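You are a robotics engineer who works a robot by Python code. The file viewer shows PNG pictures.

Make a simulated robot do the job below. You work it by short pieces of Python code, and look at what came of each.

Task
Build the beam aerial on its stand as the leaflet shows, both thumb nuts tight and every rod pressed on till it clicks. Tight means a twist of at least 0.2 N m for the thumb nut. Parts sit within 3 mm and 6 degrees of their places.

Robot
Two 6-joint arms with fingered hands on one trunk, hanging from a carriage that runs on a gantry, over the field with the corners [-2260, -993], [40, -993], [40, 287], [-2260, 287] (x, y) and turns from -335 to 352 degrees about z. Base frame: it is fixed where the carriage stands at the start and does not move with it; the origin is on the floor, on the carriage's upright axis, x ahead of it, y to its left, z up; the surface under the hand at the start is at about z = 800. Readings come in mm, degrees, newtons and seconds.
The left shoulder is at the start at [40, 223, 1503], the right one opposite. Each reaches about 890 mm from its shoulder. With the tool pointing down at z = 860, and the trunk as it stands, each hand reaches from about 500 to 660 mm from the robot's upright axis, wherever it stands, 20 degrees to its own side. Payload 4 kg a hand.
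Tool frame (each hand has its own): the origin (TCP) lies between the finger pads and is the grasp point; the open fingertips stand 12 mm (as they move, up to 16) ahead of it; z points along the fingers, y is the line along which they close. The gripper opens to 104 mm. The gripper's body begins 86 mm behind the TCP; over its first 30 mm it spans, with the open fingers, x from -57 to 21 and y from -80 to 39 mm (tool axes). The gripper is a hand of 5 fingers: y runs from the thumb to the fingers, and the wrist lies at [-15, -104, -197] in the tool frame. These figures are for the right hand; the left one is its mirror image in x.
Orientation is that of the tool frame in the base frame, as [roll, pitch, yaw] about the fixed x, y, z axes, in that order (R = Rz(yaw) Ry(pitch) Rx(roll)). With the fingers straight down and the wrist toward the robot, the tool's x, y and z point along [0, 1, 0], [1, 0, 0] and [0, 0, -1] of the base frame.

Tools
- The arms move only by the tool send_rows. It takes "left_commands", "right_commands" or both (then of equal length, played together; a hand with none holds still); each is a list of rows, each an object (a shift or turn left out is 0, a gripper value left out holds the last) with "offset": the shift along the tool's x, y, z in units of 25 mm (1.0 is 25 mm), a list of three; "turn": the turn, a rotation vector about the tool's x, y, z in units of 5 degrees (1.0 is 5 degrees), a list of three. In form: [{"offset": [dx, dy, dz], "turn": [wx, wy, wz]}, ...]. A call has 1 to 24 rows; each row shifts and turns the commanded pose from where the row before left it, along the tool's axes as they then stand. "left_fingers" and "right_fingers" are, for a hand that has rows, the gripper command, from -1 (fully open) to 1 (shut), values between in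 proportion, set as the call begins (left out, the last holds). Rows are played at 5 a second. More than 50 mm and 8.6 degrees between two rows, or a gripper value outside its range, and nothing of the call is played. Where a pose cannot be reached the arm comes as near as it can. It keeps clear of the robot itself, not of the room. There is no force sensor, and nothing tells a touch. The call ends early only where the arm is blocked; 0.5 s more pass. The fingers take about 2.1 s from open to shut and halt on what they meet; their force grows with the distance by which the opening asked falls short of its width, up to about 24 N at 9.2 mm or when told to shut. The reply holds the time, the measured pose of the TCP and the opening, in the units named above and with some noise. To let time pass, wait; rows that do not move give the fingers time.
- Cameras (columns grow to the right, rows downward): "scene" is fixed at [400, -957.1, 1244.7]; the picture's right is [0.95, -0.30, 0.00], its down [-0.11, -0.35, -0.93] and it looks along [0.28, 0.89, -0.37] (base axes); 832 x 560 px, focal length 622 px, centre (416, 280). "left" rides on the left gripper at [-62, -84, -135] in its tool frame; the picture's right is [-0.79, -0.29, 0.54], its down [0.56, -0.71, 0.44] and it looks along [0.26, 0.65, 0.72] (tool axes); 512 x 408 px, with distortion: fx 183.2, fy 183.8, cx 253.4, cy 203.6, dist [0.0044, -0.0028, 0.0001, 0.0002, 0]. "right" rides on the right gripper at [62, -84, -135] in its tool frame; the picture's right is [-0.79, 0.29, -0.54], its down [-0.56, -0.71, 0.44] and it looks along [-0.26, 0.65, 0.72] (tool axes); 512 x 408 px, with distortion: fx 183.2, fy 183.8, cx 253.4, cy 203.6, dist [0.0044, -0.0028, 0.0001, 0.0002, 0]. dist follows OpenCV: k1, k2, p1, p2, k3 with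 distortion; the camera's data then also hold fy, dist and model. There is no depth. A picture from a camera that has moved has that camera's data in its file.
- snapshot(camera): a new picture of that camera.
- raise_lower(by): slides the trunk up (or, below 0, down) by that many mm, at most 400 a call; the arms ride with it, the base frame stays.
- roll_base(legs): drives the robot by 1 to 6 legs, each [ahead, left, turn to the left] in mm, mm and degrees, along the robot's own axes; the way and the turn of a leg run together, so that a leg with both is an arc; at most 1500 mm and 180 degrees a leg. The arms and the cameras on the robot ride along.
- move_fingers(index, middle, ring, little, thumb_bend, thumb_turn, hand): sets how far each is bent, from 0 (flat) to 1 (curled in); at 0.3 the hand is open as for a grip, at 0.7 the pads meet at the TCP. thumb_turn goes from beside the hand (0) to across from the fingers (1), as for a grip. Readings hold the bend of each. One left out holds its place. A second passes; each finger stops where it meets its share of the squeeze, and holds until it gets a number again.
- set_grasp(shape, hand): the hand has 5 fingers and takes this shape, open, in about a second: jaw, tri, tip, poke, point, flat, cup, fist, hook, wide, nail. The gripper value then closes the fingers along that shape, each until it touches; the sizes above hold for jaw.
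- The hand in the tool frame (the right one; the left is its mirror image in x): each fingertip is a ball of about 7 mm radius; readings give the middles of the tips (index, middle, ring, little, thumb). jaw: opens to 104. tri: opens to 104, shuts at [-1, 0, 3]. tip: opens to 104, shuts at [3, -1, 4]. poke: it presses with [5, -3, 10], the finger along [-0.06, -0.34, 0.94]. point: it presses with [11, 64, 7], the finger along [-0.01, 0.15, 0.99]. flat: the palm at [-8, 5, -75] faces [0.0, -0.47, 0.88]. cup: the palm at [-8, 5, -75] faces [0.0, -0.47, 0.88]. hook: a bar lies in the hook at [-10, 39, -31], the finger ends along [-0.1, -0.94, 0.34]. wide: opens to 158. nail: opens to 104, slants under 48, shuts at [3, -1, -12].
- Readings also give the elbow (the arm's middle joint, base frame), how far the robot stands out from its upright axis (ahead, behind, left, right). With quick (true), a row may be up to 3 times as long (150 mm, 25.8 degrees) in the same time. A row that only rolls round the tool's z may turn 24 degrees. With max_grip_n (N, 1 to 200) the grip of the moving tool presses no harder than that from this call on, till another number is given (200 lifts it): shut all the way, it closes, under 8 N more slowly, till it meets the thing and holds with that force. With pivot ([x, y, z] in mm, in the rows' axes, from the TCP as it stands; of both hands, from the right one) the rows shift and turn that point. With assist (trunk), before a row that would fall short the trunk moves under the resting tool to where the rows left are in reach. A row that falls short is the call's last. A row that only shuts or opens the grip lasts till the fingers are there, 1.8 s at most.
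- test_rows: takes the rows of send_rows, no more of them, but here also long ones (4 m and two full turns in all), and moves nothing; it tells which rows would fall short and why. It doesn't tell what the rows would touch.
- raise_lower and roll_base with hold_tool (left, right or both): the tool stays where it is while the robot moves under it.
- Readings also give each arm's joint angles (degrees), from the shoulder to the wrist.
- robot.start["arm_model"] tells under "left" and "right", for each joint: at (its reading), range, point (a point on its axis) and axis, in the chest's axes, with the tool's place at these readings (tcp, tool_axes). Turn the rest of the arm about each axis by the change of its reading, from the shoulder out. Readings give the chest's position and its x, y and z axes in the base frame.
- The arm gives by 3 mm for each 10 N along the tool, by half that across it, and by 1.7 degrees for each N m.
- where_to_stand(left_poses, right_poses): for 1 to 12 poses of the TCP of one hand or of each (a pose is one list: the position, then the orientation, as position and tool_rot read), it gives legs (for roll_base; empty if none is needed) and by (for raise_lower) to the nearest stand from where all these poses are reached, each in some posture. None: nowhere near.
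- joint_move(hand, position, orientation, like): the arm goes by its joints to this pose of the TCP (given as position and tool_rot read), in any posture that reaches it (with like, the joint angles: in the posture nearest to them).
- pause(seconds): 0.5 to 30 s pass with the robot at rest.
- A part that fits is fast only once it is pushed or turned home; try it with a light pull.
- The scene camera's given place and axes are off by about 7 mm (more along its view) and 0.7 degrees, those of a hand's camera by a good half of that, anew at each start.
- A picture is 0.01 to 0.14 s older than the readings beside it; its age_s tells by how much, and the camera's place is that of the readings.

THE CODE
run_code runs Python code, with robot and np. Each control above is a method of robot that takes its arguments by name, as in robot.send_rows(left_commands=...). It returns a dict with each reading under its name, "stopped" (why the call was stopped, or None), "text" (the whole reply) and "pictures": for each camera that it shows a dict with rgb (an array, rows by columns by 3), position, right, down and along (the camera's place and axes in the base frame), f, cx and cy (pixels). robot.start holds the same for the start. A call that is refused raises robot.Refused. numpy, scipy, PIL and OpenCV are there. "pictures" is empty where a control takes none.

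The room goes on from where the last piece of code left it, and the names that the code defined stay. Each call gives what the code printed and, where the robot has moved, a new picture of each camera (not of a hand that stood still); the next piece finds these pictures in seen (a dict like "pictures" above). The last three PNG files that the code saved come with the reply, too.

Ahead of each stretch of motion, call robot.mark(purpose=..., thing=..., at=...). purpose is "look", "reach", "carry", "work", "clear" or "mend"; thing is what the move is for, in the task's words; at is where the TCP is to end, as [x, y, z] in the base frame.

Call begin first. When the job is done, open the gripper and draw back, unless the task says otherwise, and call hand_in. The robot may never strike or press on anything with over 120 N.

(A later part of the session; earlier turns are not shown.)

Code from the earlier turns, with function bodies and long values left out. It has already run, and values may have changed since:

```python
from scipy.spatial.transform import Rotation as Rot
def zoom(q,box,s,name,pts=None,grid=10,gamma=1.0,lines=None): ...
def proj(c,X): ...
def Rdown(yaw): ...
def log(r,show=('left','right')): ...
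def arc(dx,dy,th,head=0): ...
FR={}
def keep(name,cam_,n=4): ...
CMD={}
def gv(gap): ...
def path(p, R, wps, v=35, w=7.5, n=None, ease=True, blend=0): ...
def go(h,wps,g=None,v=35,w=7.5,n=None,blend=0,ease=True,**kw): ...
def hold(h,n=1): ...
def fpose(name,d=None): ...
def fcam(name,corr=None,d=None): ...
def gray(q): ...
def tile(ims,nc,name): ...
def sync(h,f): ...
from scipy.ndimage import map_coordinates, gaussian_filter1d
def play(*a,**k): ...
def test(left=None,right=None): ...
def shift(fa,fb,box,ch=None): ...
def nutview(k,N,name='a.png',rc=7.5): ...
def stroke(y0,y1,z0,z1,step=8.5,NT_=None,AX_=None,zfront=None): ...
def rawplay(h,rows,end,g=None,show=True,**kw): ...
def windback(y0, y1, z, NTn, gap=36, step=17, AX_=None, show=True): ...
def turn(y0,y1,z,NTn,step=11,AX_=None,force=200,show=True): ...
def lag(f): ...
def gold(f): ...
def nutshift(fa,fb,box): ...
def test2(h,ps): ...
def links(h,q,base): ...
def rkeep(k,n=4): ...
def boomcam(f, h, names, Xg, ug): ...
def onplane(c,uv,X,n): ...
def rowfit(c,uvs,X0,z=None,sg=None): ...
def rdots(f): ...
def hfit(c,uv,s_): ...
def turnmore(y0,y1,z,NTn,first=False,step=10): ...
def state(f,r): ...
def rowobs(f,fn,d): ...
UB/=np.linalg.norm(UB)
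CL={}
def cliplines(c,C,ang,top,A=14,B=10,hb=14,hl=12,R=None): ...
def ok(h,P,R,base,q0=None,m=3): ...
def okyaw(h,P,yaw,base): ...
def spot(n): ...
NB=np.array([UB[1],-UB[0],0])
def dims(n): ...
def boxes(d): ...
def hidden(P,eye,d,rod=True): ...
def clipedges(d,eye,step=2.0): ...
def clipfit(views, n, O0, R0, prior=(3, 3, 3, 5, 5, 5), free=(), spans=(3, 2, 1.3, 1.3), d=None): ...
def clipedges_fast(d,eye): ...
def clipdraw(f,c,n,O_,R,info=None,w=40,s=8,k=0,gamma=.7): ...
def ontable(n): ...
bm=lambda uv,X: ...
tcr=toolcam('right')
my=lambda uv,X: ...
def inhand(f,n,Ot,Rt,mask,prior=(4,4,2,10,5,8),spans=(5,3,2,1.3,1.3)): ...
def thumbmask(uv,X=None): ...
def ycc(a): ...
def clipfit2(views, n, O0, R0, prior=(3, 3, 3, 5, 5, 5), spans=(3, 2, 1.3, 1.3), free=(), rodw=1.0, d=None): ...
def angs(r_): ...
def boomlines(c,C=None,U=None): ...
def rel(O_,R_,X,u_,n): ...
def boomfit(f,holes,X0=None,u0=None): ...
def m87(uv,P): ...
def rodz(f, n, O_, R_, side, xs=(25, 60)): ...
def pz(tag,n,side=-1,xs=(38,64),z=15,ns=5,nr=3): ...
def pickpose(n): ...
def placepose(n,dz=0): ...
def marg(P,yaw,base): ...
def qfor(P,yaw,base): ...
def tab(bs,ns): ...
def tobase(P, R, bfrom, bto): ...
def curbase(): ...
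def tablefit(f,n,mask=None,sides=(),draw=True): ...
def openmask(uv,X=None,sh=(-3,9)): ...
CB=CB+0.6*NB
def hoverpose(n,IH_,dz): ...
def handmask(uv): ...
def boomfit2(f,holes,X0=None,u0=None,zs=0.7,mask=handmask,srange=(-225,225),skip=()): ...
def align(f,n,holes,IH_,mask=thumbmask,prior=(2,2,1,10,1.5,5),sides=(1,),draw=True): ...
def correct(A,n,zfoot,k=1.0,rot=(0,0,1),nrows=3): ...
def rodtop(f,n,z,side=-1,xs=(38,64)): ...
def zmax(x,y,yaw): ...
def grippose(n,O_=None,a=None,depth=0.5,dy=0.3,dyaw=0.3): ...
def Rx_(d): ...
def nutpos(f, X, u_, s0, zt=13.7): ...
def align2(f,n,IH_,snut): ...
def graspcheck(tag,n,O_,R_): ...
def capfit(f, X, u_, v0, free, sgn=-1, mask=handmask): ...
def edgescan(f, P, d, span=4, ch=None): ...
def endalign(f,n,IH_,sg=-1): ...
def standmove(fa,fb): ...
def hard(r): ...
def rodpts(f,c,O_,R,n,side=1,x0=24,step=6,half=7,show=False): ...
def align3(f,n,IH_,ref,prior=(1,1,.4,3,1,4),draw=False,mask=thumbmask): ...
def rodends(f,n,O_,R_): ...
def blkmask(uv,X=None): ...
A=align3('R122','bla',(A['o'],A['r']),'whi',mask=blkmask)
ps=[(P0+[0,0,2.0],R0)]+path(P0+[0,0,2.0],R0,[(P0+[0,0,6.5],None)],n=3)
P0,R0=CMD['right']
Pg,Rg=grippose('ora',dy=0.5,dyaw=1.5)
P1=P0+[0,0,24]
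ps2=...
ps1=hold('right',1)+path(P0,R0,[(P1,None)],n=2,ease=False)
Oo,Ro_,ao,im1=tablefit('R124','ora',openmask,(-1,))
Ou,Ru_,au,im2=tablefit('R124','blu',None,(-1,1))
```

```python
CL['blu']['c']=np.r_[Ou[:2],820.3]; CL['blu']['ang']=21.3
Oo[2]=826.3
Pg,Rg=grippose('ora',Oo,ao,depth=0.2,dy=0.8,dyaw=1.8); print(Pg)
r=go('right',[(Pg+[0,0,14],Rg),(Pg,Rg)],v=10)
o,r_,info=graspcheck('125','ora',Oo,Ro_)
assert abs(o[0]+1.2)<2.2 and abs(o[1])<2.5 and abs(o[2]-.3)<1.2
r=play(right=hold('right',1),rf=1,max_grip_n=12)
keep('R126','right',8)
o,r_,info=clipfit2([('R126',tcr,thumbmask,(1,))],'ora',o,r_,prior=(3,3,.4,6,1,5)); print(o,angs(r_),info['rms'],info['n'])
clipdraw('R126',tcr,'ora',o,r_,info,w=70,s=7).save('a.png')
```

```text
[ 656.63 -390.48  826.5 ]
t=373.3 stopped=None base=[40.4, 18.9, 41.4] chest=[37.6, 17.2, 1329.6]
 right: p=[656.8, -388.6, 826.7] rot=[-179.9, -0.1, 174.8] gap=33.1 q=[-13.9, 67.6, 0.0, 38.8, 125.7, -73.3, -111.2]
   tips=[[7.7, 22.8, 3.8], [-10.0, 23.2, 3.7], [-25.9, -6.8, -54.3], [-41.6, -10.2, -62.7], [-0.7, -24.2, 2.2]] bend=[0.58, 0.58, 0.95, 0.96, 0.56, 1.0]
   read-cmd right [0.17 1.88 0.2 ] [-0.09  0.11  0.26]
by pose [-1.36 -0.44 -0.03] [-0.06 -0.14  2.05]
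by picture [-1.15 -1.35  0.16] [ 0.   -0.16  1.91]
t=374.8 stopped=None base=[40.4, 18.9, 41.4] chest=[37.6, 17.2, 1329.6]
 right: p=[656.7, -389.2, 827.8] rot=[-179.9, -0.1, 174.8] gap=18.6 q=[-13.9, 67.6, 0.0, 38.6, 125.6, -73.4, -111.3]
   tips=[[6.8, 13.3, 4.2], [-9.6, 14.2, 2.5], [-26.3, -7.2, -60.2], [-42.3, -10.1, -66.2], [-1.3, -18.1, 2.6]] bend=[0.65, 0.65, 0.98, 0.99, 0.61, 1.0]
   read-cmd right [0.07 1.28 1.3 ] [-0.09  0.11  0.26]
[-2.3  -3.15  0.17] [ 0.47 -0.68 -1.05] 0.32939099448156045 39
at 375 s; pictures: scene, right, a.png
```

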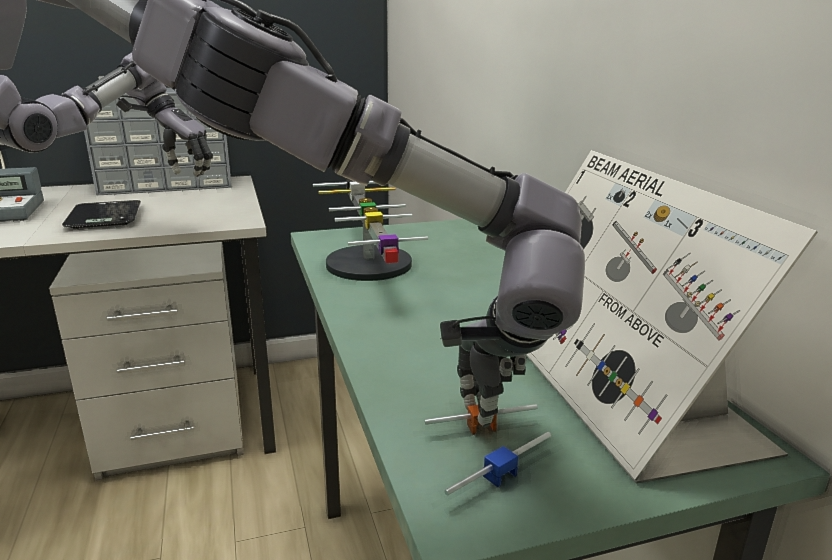

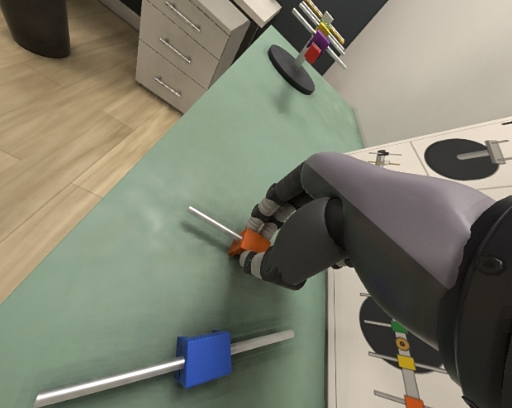

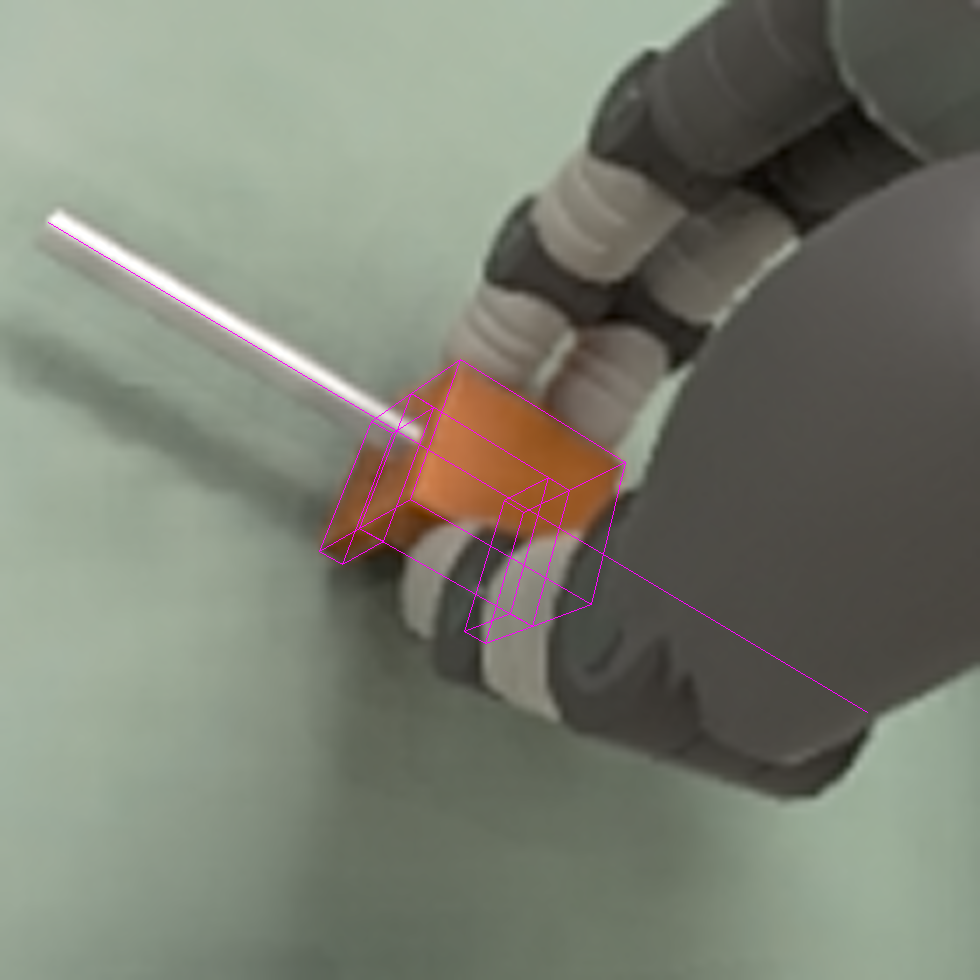

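```python
IH=(o,r_)
BIAS=-0.5*NB-2.7*UB+np.array([0,0,0.0])
Ph,Rh=hoverpose('ora',IH,3.5); Ph=Ph+BIAS; print(Ph,Rot.from_matrix(Rh).as_euler('xyz',degrees=True))
P0,R0=CMD['right']
robot.mark(purpose='carry',thing='orange rod clip',at=[float(x) for x in Ph-[0,0,15.7]])
ps=path(P0,R0,[(P0+[0,0,10],None)],n=1,ease=False)
ps+=path(P0+[0,0,10],R0,[(np.array([670,-320,858.]),Rh),(np.array([695,-175,894.]),None),(np.array([702,-108,938.]),None),(np.array([693,-58,966.]),Rh),(Ph+[10,-22,30],Rh),(Ph+[0,0,18],Rh),(Ph+[0,0,5],Rh)],v=40,blend=0.5)+[(Ph+[0,0,1.5],Rh),(Ph,Rh)]
print(len(ps),test(right=ps)); print(np.array([p for p,R in ps]))
r=play(right=ps)
keep('R127','right',10); keep('sc127','scene',8)
A=align3('R127','ora',IH,'pur',draw=True)
zoom(FR['sc127'],(335,190,435,270),12,'a.png',gamma=.6)
```

```text
[645.2   40.48 939.84] [179.53  -0.68 175.13]
17 every row is in reach
[[ 656.63 -390.48  836.5 ]
 [ 660.41 -370.55  842.58]
 [ 667.28 -334.3   853.62]
 [ 673.85 -297.68  863.54]
 [ 680.2  -260.83  872.69]
 [ 686.56 -223.97  881.84]
 [ 692.86 -187.17  891.26]
 [ 697.28 -153.13  908.36]
 [ 700.57 -121.05  929.41]
 [ 698.43  -88.15  949.12]
 [ 690.22  -54.17  964.75]
 [ 673.97  -19.5   967.94]
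 [ 657.04   15.    967.96]
 [ 646.33   38.01  955.5 ]
 [ 645.2    40.48  944.84]
 [ 645.2    40.48  941.34]
 [ 645.2    40.48  939.84]]
t=378.5 stopped=None base=[40.4, 18.9, 41.4] chest=[37.6, 17.2, 1329.6]
 right: p=[646.2, 42.5, 940.9] rot=[179.4, -0.7, 175.2] gap=16.9 q=[4.3, 43.7, 0.0, 108.2, 65.6, -74.9, -30.2]
   tips=[[6.8, 13.3, 4.2], [-10.7, 14.1, 4.7], [-26.6, -3.8, -66.2], [-42.6, -7.5, -69.4], [-0.2, -17.5, 2.8]] bend=[0.65, 0.65, 1.0, 1.0, 0.62, 1.0]
   read-cmd right [1.   2.02 1.06] [0.13 0.01 0.07]
R127 pose-cmd [-0.    1.27  0.1 ] boom [-0.79 -0.    0.  ] -3.88 w 0.01 rms 0.32 66 holes []
  in hand [-1.62 -3.59  0.26] [ 0.76 -0.42  1.51] rms 0.33 41 0 
   {'top': array([-0.35, -1.84, 29.37]), 'foot': array([-0.48, -1.93,  3.57]), 'ang': array([-0.21,  0.29, -2.39])}
   ref pur [ 0.03 -1.33 13.58] [0.17 0.09 1.05] abs dU -1.33 rms 0.28 
   => foot [-0.48 -0.6   3.57] top [-0.35 -0.51 29.37]
at 379 s; pictures: scene, right, b.png, a.png
```

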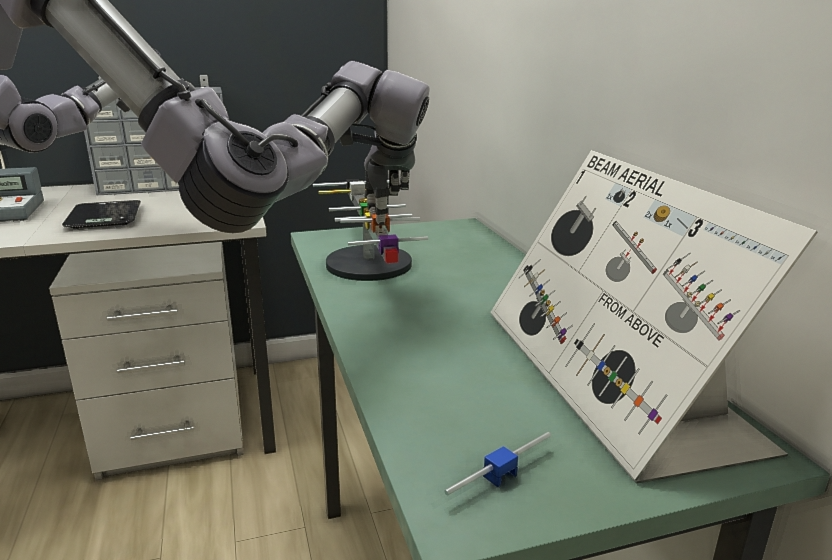

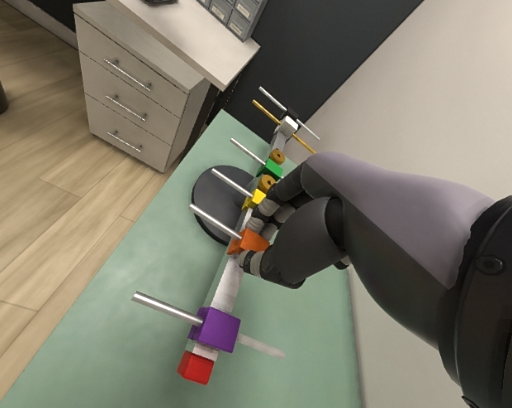

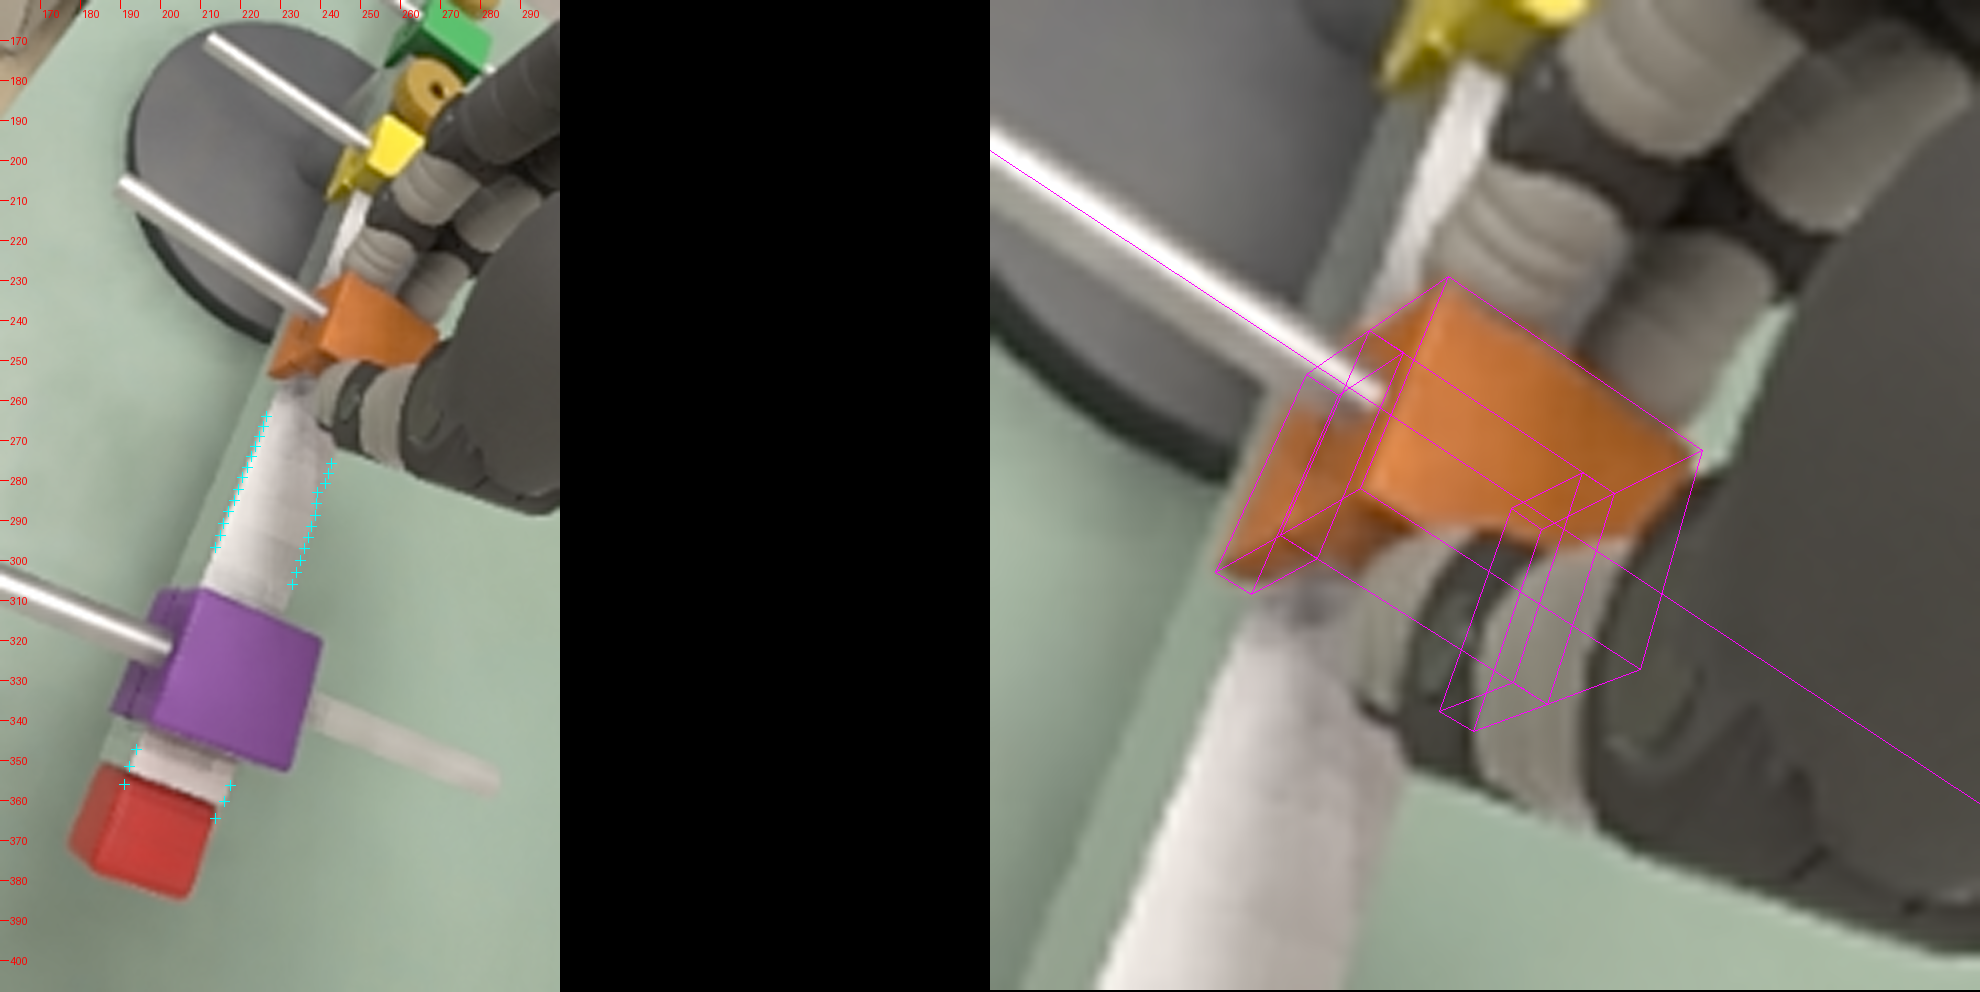

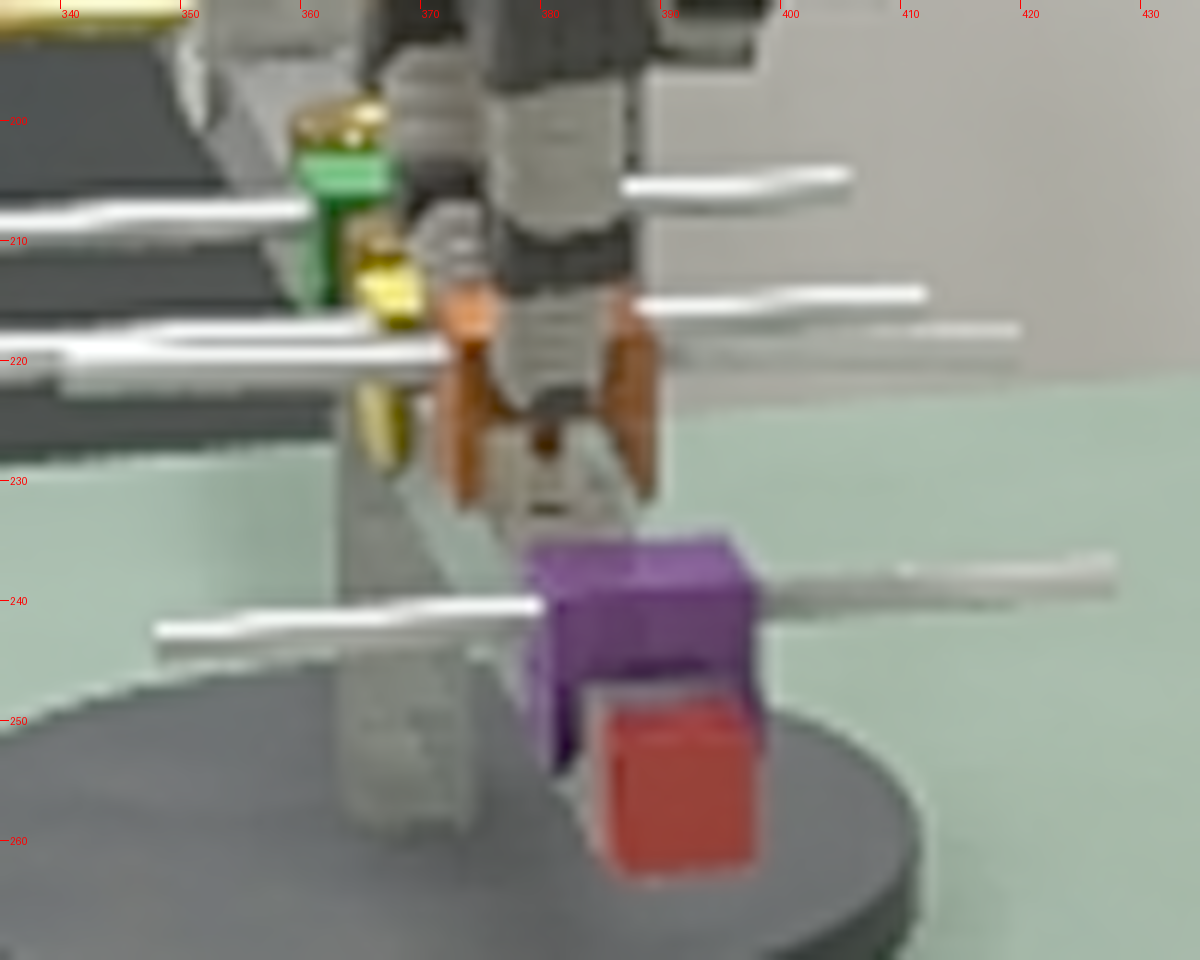

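```python
dUe=edgescan('R127',[CB+UB*(-222-1.5)+NB*(x-0.8) for x in np.arange(-6,6.1,1)],UB)-1.5; print('tube end',dUe)
A['foot'][1]+=(-1.33-dUe)*0.6; A['ang'][2]=-1.9; print(A['foot'])
Pn,Rn=correct(A,'ora',0.8,k=0.9,rot=(0,0,1)); print(Pn-CMD['right'][0])
r=go('right',[(Pn,Rn)],n=3)
keep('R128','right',10); keep('sc128','scene',6)
A=align3('R128','ora',(A['o'],A['r']),'pur')
print('tube end',edgescan('R128',[CB+UB*(-222-1.5)+NB*(x-0.8) for x in np.arange(-6,6.1,1)],UB)-1.5)
zoom(FR['sc128'],(364,205,396,241),24,'a.png',gamma=.7)
```

```text
tube end -1.1925820451226947
[-0.48 -0.68  3.57]
[ 0.39  0.54 -2.77]
t=379.4 stopped=None base=[40.4, 18.9, 41.4] chest=[37.6, 17.3, 1329.6]
 right: p=[645.5, 42.7, 938.0] rot=[179.5, -0.7, 177.1] gap=16.8 q=[5.0, 43.2, 0.0, 107.2, 66.3, -75.9, -32.7]
   tips=[[6.8, 13.3, 4.2], [-10.7, 14.1, 4.7], [-26.6, -3.8, -66.2], [-42.6, -7.5, -69.4], [-0.2, -17.5, 2.8]] bend=[0.65, 0.65, 1.0, 1.0, 0.62, 1.0]
   read-cmd right [-0.09  1.68  0.93] [0.03 0.02 0.07]
R128 pose-cmd [-0.04  1.24  0.09] boom [-1.01 -0.01 -0.01] -3.7 w -0.03 rms 0.25 66 holes []
  in hand [-1.92 -3.63  0.25] [-0.   -0.19  0.06] rms 0.42 40 0 
   {'top': array([ 0.18, -1.29, 26.6 ]), 'foot': array([-0.01, -1.07,  0.8 ]), 'ang': array([0.48, 0.42, 0.78])}
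   ref pur [ 0.05 -1.49 13.58] [-0.06  0.05  0.96] abs dU -1.5 rms 0.34 
   => foot [-0.01  0.42  0.8 ] top [ 0.18  0.21 26.6 ]
tube end -1.3409769348876648
at 379 s; pictures: scene, a.png
```

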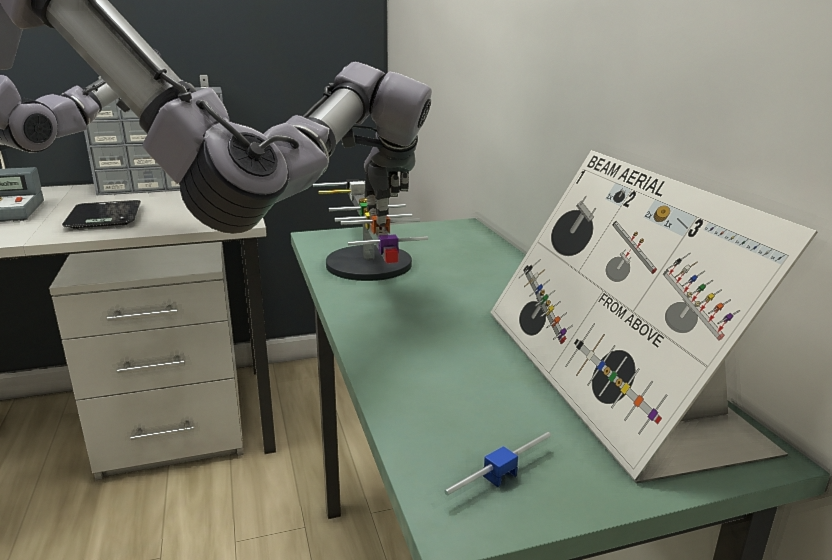

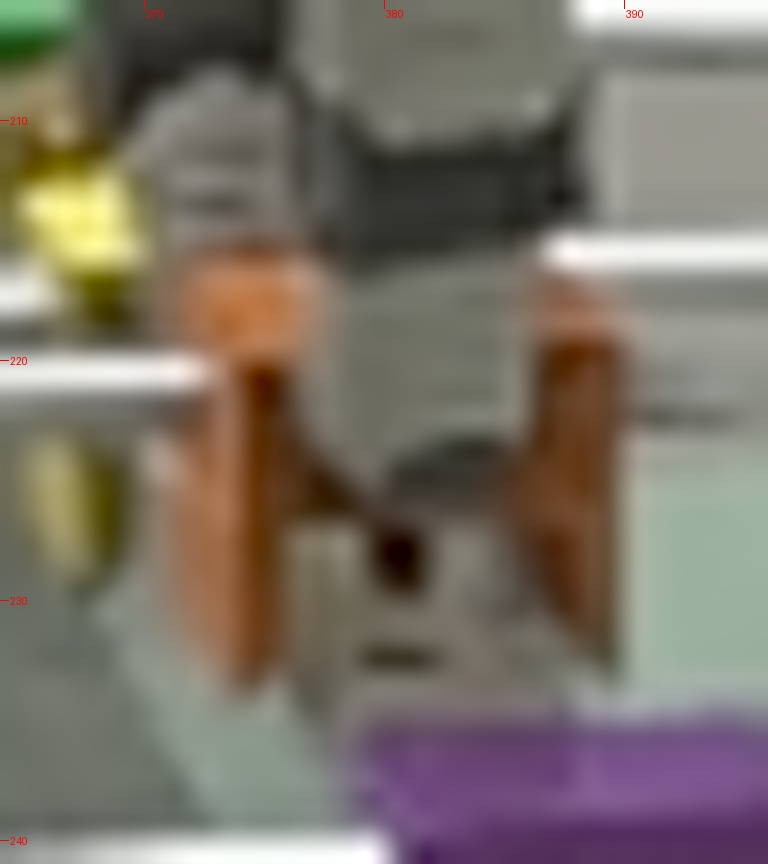

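```python
P0,R0=CMD['right']
r=go('right',[(P0-0.2*UB+[0,0,-9.0],None)],n=5)
keep('R129','right',8); keep('sc129','scene',5)
A=align3('R129','ora',(A['o'],A['r']),'pur')
if A['top'][2]<19.3 and np.abs(A['ang']).max()<3.5:
    P0,R0=CMD['right']; dz=A['top'][2]-13.2+2.5
    robot.mark(purpose='work',thing='orange rod clip',at=[float(x) for x in P0+[0,0,-dz]])
    r=go('right',[(P0+[0,0,-dz],None)],n=4)
    keep('R130','right',8); keep('sc130','scene',6)
    A=align3('R130','ora',(A['o'],A['r']),'pur')
    standmove('sc129','sc130')
    tile([zoom(FR[f],(335,210,425,250),16,None,gamma=.7) for f in ('sc129','sc130')],1,'a.png')
```

```text
t=380.6 stopped=None base=[40.4, 18.9, 41.4] chest=[37.6, 17.1, 1329.6]
 right: p=[644.8, 42.0, 929.0] rot=[179.5, -0.8, 177.0] gap=16.8 q=[4.7, 42.2, 0.0, 106.1, 65.6, -75.4, -33.8]
   tips=[[6.8, 13.3, 4.2], [-10.7, 14.1, 4.7], [-26.6, -3.8, -66.2], [-42.6, -7.5, -69.4], [-0.2, -17.5, 2.8]] bend=[0.65, 0.65, 1.0, 1.0, 0.62, 1.0]
   read-cmd right [-0.78  1.18  0.93] [ 0.04  0.12 -0.03]
R129 pose-cmd [ 0.26  0.83 -0.14] boom [-0.33 -0.01  0.01] -3.88 w 0.02 rms 0.28 60 holes []
  in hand [-1.95 -3.82  0.27] [0.37 0.05 0.08] rms 0.4 40 0 
   {'top': array([ 0.28, -2.08, 17.34]), 'foot': array([-0.06, -2.03, -8.46]), 'ang': array([0.12, 0.77, 0.83])}
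   ref pur [ 0.07 -1.43 13.59] [0.06 0.19 1.04] abs dU -1.44 rms 0.31 
   => foot [-0.06 -0.59 -8.46] top [ 0.28 -0.64 17.34]
t=381.6 stopped=None base=[40.4, 18.9, 41.4] chest=[37.9, 16.9, 1329.8]
 right: p=[644.1, 41.8, 925.1] rot=[179.4, -0.6, 177.1] gap=17.3 q=[4.5, 41.7, 0.0, 105.9, 65.1, -75.1, -34.4]
   tips=[[7.0, 12.5, 4.0], [-10.7, 14.1, 4.7], [-26.6, -3.8, -66.2], [-42.6, -7.5, -69.4], [-0.2, -17.5, 2.8]] bend=[0.65, 0.65, 1.0, 1.0, 0.61, 1.0]
   read-cmd right [-1.48  0.98  3.67] [ 0.13 -0.09  0.07]
R130 pose-cmd [-0.53  1.1   2.91] boom [-0.71 -0.    0.01] -3.89 w 0.03 rms 0.26 61 holes []
  in hand [-2.05 -3.67  0.26] [ 0.51 -0.25 -0.16] rms 0.34 40 0 
   {'top': array([-0.02, -1.71, 13.76]), 'foot': array([ -0.13,  -1.67, -12.04]), 'ang': array([0.09, 0.24, 1.12])}
   ref pur [ 0.04 -1.26 13.6 ] [0.09 0.14 1.22] abs dU -1.26 rms 0.32 
   => foot [ -0.13  -0.41 -12.04] top [-0.02 -0.45 13.76]
sc129 sc130 {'white': array([-0.35, -0.04], dtype=float32), 'cap': array([ 0.03, -0.06], dtype=float32), 'discL': array([-0.,  0.], dtype=float32), 'discR': array([0., 0.], dtype=float32), 'nut': array([-0.01,  0.19], dtype=float32)}
at 382 s; pictures: scene, right, a.png
```

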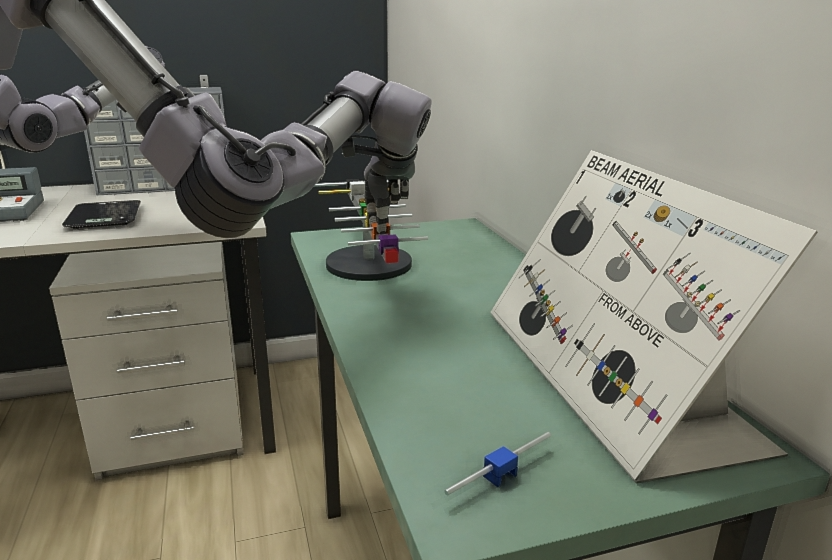

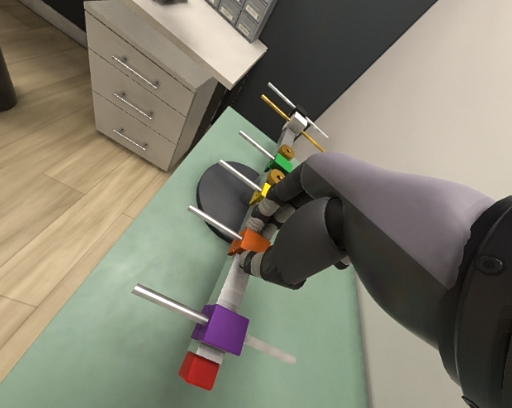

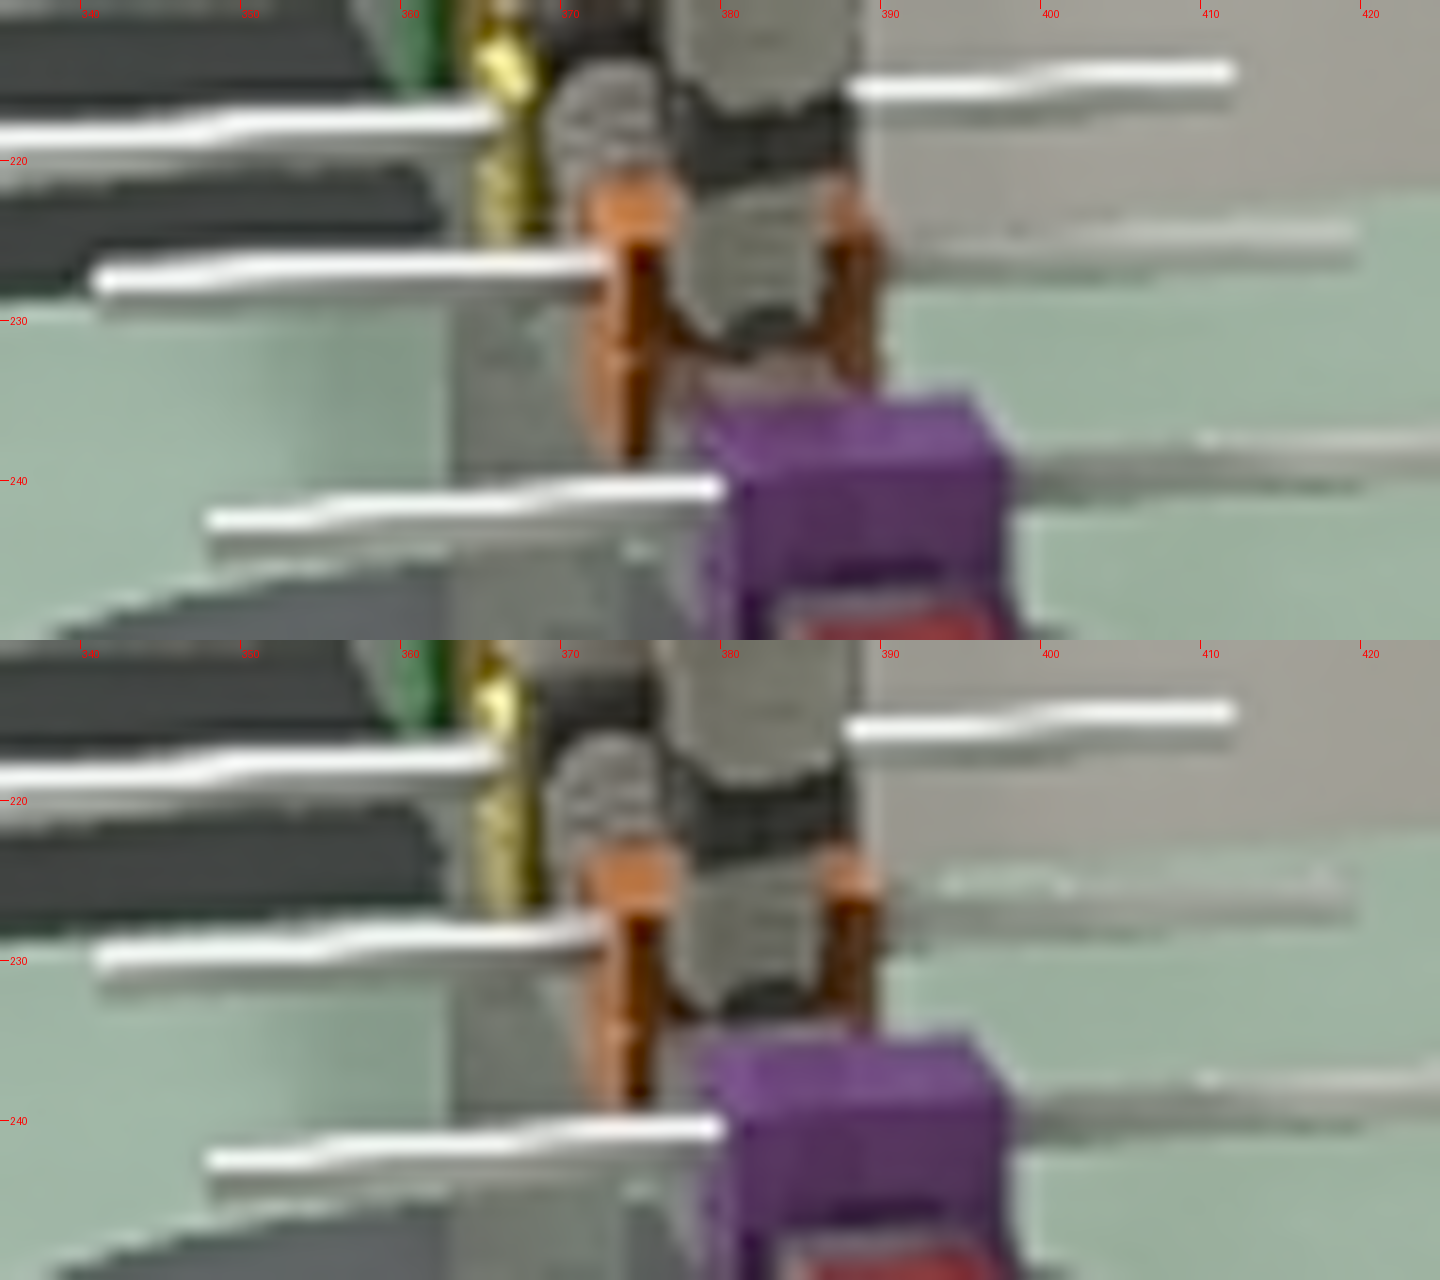

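```python
P0,R0=CMD['right']
ps=[(P0+[0,0,2.8],R0)]+path(P0+[0,0,2.8],R0,[(P0+[0,0,7.5],None)],n=3)
r=play(right=ps,rf=1,max_grip_n=2)
keep('R131','right',6); keep('sc131','scene',6)
def glint(f,n,xs=(30,58),side=-1,z=None):
    # height (mm) of the rod's bright line, relative to a seated rod's axis
    c=fcam(f); g=gray(FR[f]); d=dims(n); O_=spot(n)+[0,0,d['hb']-d['rz']]; ts=np.arange(-6,8.01,.1); prof=[]
    for x in np.arange(*xs,.5):
        q=proj(c,O_+NB*side*x+ts[:,None]*np.array([0,0,1.])); prof.append(map_coordinates(g,[q[:,1]-.5,q[:,0]-.5],order=1))
    pr=np.mean(prof,0); w=np.clip(pr-(pr.max()-25),0,None); return round(float((w*ts).sum()/w.sum()),2)
for f in ['sc87','sc106','sc127','sc129','sc130','sc131']: print(f,{n:glint(f,n) for n in ['pur','ora','yel','gre','whi','bla']})
print('hand',fpose('R131')[0]-fpose('R130')[0])
```

```text
t=382.9 stopped=None base=[40.4, 18.9, 41.4] chest=[37.6, 17.3, 1329.6]
 right: p=[645.1, 42.6, 928.8] rot=[179.4, -0.8, 177.1] gap=18.0 q=[4.5, 42.4, 0.0, 106.3, 65.7, -75.3, -33.7]
   tips=[[7.2, 14.2, 5.5], [-9.9, 15.3, 4.5], [-27.7, -6.9, -60.4], [-42.1, -8.8, -65.9], [-0.2, -18.5, 2.5]] bend=[0.64, 0.64, 0.99, 1.0, 0.61, 1.0]
   read-cmd right [-0.48  1.78 -0.13] [0.14 0.11 0.07]
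sc87 {'pur': 1.9, 'ora': -0.86, 'yel': 2.49, 'gre': 0.99, 'whi': 1.01, 'bla': 1.03}
sc106 {'pur': 1.36, 'ora': -0.92, 'yel': 1.21, 'gre': 2.21, 'whi': 1.25, 'bla': 1.02}
sc127 {'pur': 1.35, 'ora': -0.89, 'yel': -0.21, 'gre': 1.39, 'whi': 1.21, 'bla': 0.79}
sc129 {'pur': 1.33, 'ora': 5.53, 'yel': 1.25, 'gre': 1.32, 'whi': 0.96, 'bla': 0.76}
sc130 {'pur': 1.34, 'ora': 1.48, 'yel': 1.29, 'gre': 1.39, 'whi': 1.21, 'bla': 0.8}
sc131 {'pur': 1.34, 'ora': 1.4, 'yel': 1.3, 'gre': 1.39, 'whi': 1.2, 'bla': 0.79}
hand [-0.3  -0.66  3.73]
at 383 s; pictures: scene, right
```

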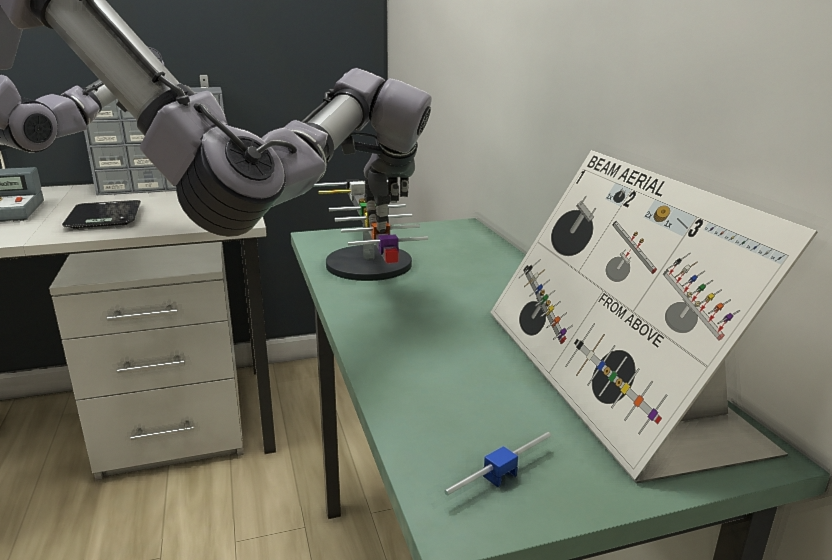

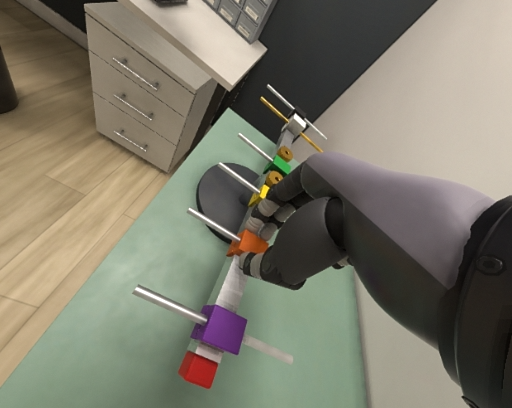

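```python
PLACED=['yel','whi','gre','pur','bla','ora']
b0=curbase(); print(b0)
Pg,Rg=grippose('blu',dy=0.5,dyaw=1.0); yawg=90+CL['blu']['ang']+1
for SB in [(37,-110,44,b0[3]),(37,-120,42,b0[3]),(37,-125,41.4,b0[3]),(37,-135,41.4,b0[3])]:
    s=str(SB[:3])
    for P,yw in [(Pg,yawg),(Pg+[0,0,28],yawg),placepose('blu',0),placepose('blu',45)]:
        q,e=qfor(P,yw,SB); s+=f'  {np.round(q[[0,1,3,4,5,6]]).astype(int)} e{e:.1f}'
    print(s); print('   before the base move:',tobase(Pg+[0,0,28],Rg,SB,b0)[0])
b=(37,-120,42,b0[3])
for yaw in (87,100):
  for x in (660,680,700):
    print(yaw,x,[(y,zmax(x,y,yaw)) for y in (-450,-400,-350,-300,-250,-200,-150,-100)])
```

```text
(np.float64(37.6), np.float64(17.3), np.float64(41.39990948079502), np.float64(1329.6))
(37, -110, 44)  [ -13   67   44  117  -84 -125] e0.0  [ -24   74   51  129  -79 -124] e0.0  [ 47  -2  54  23 -73 -42] e0.0  [ 48  -2  60  22 -80 -39] e0.0
   before the base move: [ 626.8  -377.25  854.8 ]
(37, -120, 42)  [ -10   66   48  113  -84 -121] e0.0  [ -20   72   55  123  -79 -120] e0.0  [ 51  -5  46  22 -69 -44] e0.0  [ 52  -5  53  21 -77 -41] e0.0
   before the base move: [ 640.31 -346.45  854.8 ]
(37, -125, 41.4)  [  -9   65   50  111  -83 -120] e0.0  [ -18   72   56  121  -79 -118] e0.0  [ 53  -6  42  22 -68 -44] e0.0  [ 53  -6  50  20 -75 -41] e0.0
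   before the base move: [ 644.09 -335.12  854.8 ]
(37, -135, 41.4)  [ -11   66   53  112  -82 -118] e0.0  [ -19   72   59  122  -78 -117] e0.0  [ 56  -6  37  22 -65 -45] e0.0  [ 55  -7  46  20 -73 -41] e0.0
   before the base move: [ 644.09 -325.12  854.8 ]
87 660 [(-450, 870), (-400, 865), (-350, 865), (-300, 880), (-250, 910), (-200, 955), (-150, 1000), (-100, 1000)]
87 680 [(-450, 890), (-400, 880), (-350, 885), (-300, 900), (-250, 930), (-200, 985), (-150, 1000), (-100, 1000)]
87 700 [(-450, 910), (-400, 905), (-350, 910), (-300, 925), (-250, 960), (-200, 1000), (-150, 1000), (-100, 1000)]
100 660 [(-450, 890), (-400, 885), (-350, 890), (-300, 905), (-250, 940), (-200, 995), (-150, 1000), (-100, 1000)]
100 680 [(-450, 915), (-400, 905), (-350, 915), (-300, 930), (-250, 970), (-200, 1000), (-150, 1000), (-100, 1000)]
100 700 [(-450, 945), (-400, 935), (-350, 940), (-300, 965), (-250, 1000), (-200, 1000), (-150, 1000), (-100, 1000)]
at 383 s; pictures: none, as the robot has not moved
```

```python
SB=(37,-115,43,b0[3])
Pt,Rt_=tobase(Pg+[0,0,30],Rg,SB,b0); print(Pt)
P0,R0=CMD['right']; P1=P0+[0,0,20]
ps1=hold('right',1)+path(P0,R0,[(P1,None)],n=2,ease=False)
ps2=path(P1,R0,[(np.array([660,5,956.]),None),(np.array([688,-58,952.]),Rdown(92)),(np.array([694,-115,928.]),Rdown(97)),(np.array([672,-220,882.]),Rdown(104)),(Pt,Rt_)],v=42,blend=0.6)
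t=test(right=(ps1+ps2)[:24]); print(len(ps2),t); assert 'every row' in t
robot.mark(purpose='clear',thing='orange rod clip',at=[float(x) for x in P1])
r=play(right=ps1,rf=gv(32),max_grip_n=12,show=())
robot.mark(purpose='reach',thing='blue rod clip',at=[float(x) for x in Pg])
r=play(right=ps2)
b0=curbase(); leg=arc(SB[0]-b0[0],SB[1]-b0[1],SB[2]-b0[2],b0[2]); print(leg)
keep('R132a','right',6); OFF=fpose('R132a')[0]-CMD['right'][0]
r=log(robot.roll_base(legs=[leg]),('right','left'))
keep('R132','right',8); keep('sc132','scene',8); sync('right','R132')
print(curbase(),CMD['right'][0],Pg,OFF)
Ou,Ru_,au,im1=tablefit('R132','blu',openmask,(-1,)); im1.save('a.png')
print({n:glint('sc132',n) for n in PLACED})
```

```text
[ 633.74 -361.91  856.8 ]
12 every row is in reach
t=384.8 stopped=None base=[40.4, 18.9, 41.4] chest=[37.6, 17.2, 1329.6]
   read-cmd right [-2.38  1.58  0.77] [0.03 0.02 0.07]
t=387.4 stopped=None base=[40.4, 18.9, 41.4] chest=[37.6, 17.2, 1329.6]
 right: p=[635.2, -363.5, 857.2] rot=[179.8, 0.1, -159.3] gap=31.9 q=[-21.2, 73.0, 0.0, 52.1, 125.4, -80.2, -122.2]
   tips=[[7.9, 23.2, 3.6], [-9.7, 22.9, 4.3], [-26.1, -7.4, -56.6], [-40.8, -10.5, -61.9], [1.2, -24.2, 3.4]] bend=[0.58, 0.58, 0.95, 0.96, 0.57, 1.0]
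   read-cmd right [ 1.46 -1.59  0.4 ] [ 0.22 -0.02  0.  ]
[-89.24876784106388, -97.53457524575096, 1.6000905192049828]
t=389.2 stopped=None base=[37.9, -112.0, 42.9] chest=[38.9, -112.8, 1330.9]
 right: p=[645.8, -476.6, 857.4] rot=[-180.0, -0.3, -157.5] gap=31.9 q=[-21.3, 73.0, 0.0, 52.3, 125.3, -80.0, -121.9]
   tips=[[7.9, 23.2, 3.6], [-9.7, 22.9, 4.3], [-26.1, -7.4, -56.6], [-40.8, -10.5, -61.9], [1.2, -24.2, 3.4]] bend=[0.58, 0.58, 0.95, 0.96, 0.57, 1.0]
 left: p=[305.6, 448.2, 924.1] rot=[179.9, 0.0, 59.0] gap=41.2 q=[33.8, 7.8, 0.0, 78.8, 43.5, -99.8, -65.0]
   tips=[[-7.7, 27.4, 4.3], [10.9, 27.7, 3.9], [25.8, -6.8, -55.4], [42.6, -9.8, -61.8], [0.2, -29.2, 2.8]] bend=[0.55, 0.55, 0.95, 0.96, 0.53, 1.0]
(np.float64(38.9), np.float64(-112.8), np.float64(43.10353533011164), np.float64(1330.9)) [ 646.21 -476.14  856.63] [ 643.49 -477.42  826.8 ] [ 1.44 -1.6  -0.15]
blu [ 644.2  -476.52  826.15] 21.45 was [ 644.41 -476.5   826.3 ] 21.3 rms 0.3 61 7
{'yel': 1.23, 'whi': 1.11, 'gre': 1.39, 'pur': 1.32, 'bla': 0.78, 'ora': 1.36}
at 389 s; pictures: scene, right, left, a.png
```

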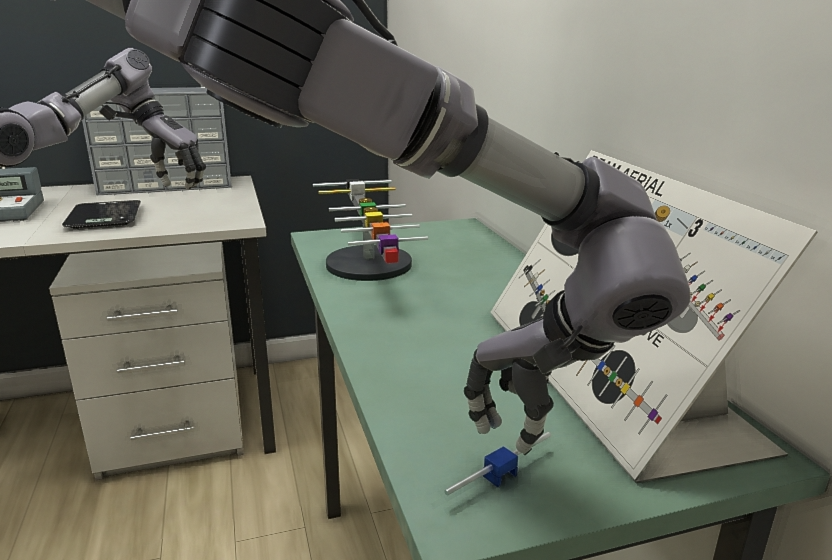

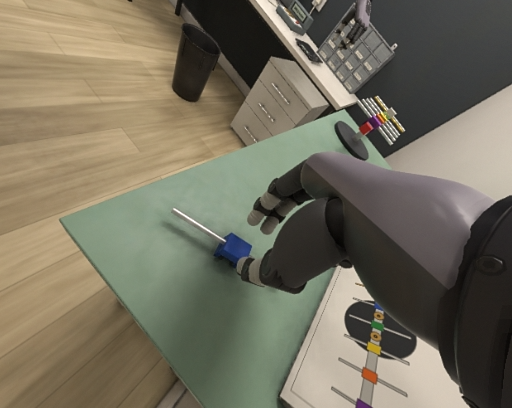

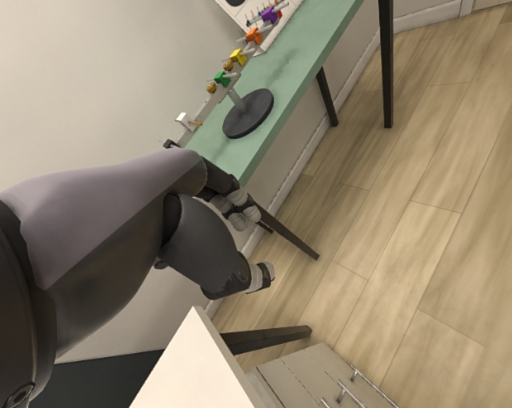

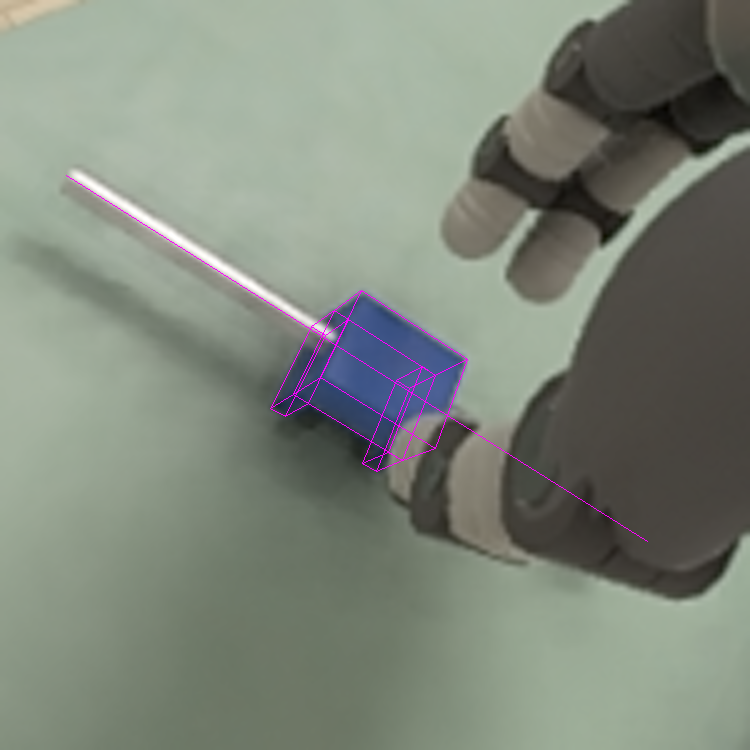

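```python
CMD['right']=(CMD['right'][0]-OFF,CMD['right'][1])
Ou[2]=826.3
Pg,Rg=grippose('blu',Ou,au,depth=0.4,dy=0.0,dyaw=1.0); Pg[0]-=0.5; print(Pg)
r=go('right',[(Pg+[0,0,16],Rg),(Pg,Rg)],v=11)
o,r_,info=graspcheck('133','blu',Ou,Ru_)
assert abs(o[0]+1.2)<2.5 and abs(o[1])<3 and -0.8<o[2]<1.6
r=play(right=hold('right',1),rf=1,max_grip_n=12)
keep('R134','right',8)
o,r_,info=clipfit2([('R134',tcr,thumbmask,(1,))],'blu',o,r_,prior=(3,3,.4,6,1,5)); print(o,angs(r_),info['rms'],info['n'])
clipdraw('R134',tcr,'blu',o,r_,info,w=70,s=7).save('a.png')
```

```text
[ 642.59 -476.98  826.7 ]
t=390.3 stopped=None base=[37.9, -112.3, 42.9] chest=[38.9, -113.3, 1330.9]
 right: p=[644.8, -479.5, 827.6] rot=[179.9, -0.3, -157.5] gap=31.9 q=[-10.9, 66.1, 0.0, 44.7, 114.0, -84.4, -124.0]
   tips=[[7.9, 23.2, 3.6], [-9.7, 22.9, 4.3], [-26.1, -7.4, -56.6], [-40.8, -10.5, -61.9], [1.2, -24.2, 3.4]] bend=[0.58, 0.58, 0.95, 0.96, 0.57, 1.0]
   read-cmd right [ 2.21 -2.52  0.9 ] [-0.02  0.32  0.05]
by pose [-1.09  3.4   0.32] [ 0.15 -0.25  1.08]
by picture [-1.42  2.53  0.47] [ 0.37 -0.41  0.91]
t=391.4 stopped=None base=[37.9, -112.3, 42.9] chest=[38.9, -113.3, 1330.9]
 right: p=[644.9, -479.9, 827.7] rot=[-180.0, -0.3, -157.5] gap=18.0 q=[-11.0, 66.1, 0.0, 44.9, 114.0, -84.3, -123.9]
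   tips=[[6.5, 14.2, 3.8], [-9.8, 14.8, 4.9], [-26.7, -7.0, -57.4], [-41.4, -9.8, -63.0], [0.6, -18.1, 3.5]] bend=[0.65, 0.64, 0.96, 0.97, 0.61, 1.0]
   read-cmd right [ 2.31 -2.92  1.  ] [-0.11  0.28  0.05]
[0.39 1.79 0.5 ] [ 1.13 -0.51  4.3 ] 0.4265657698715069 40
at 391 s; pictures: scene, right, a.png
```

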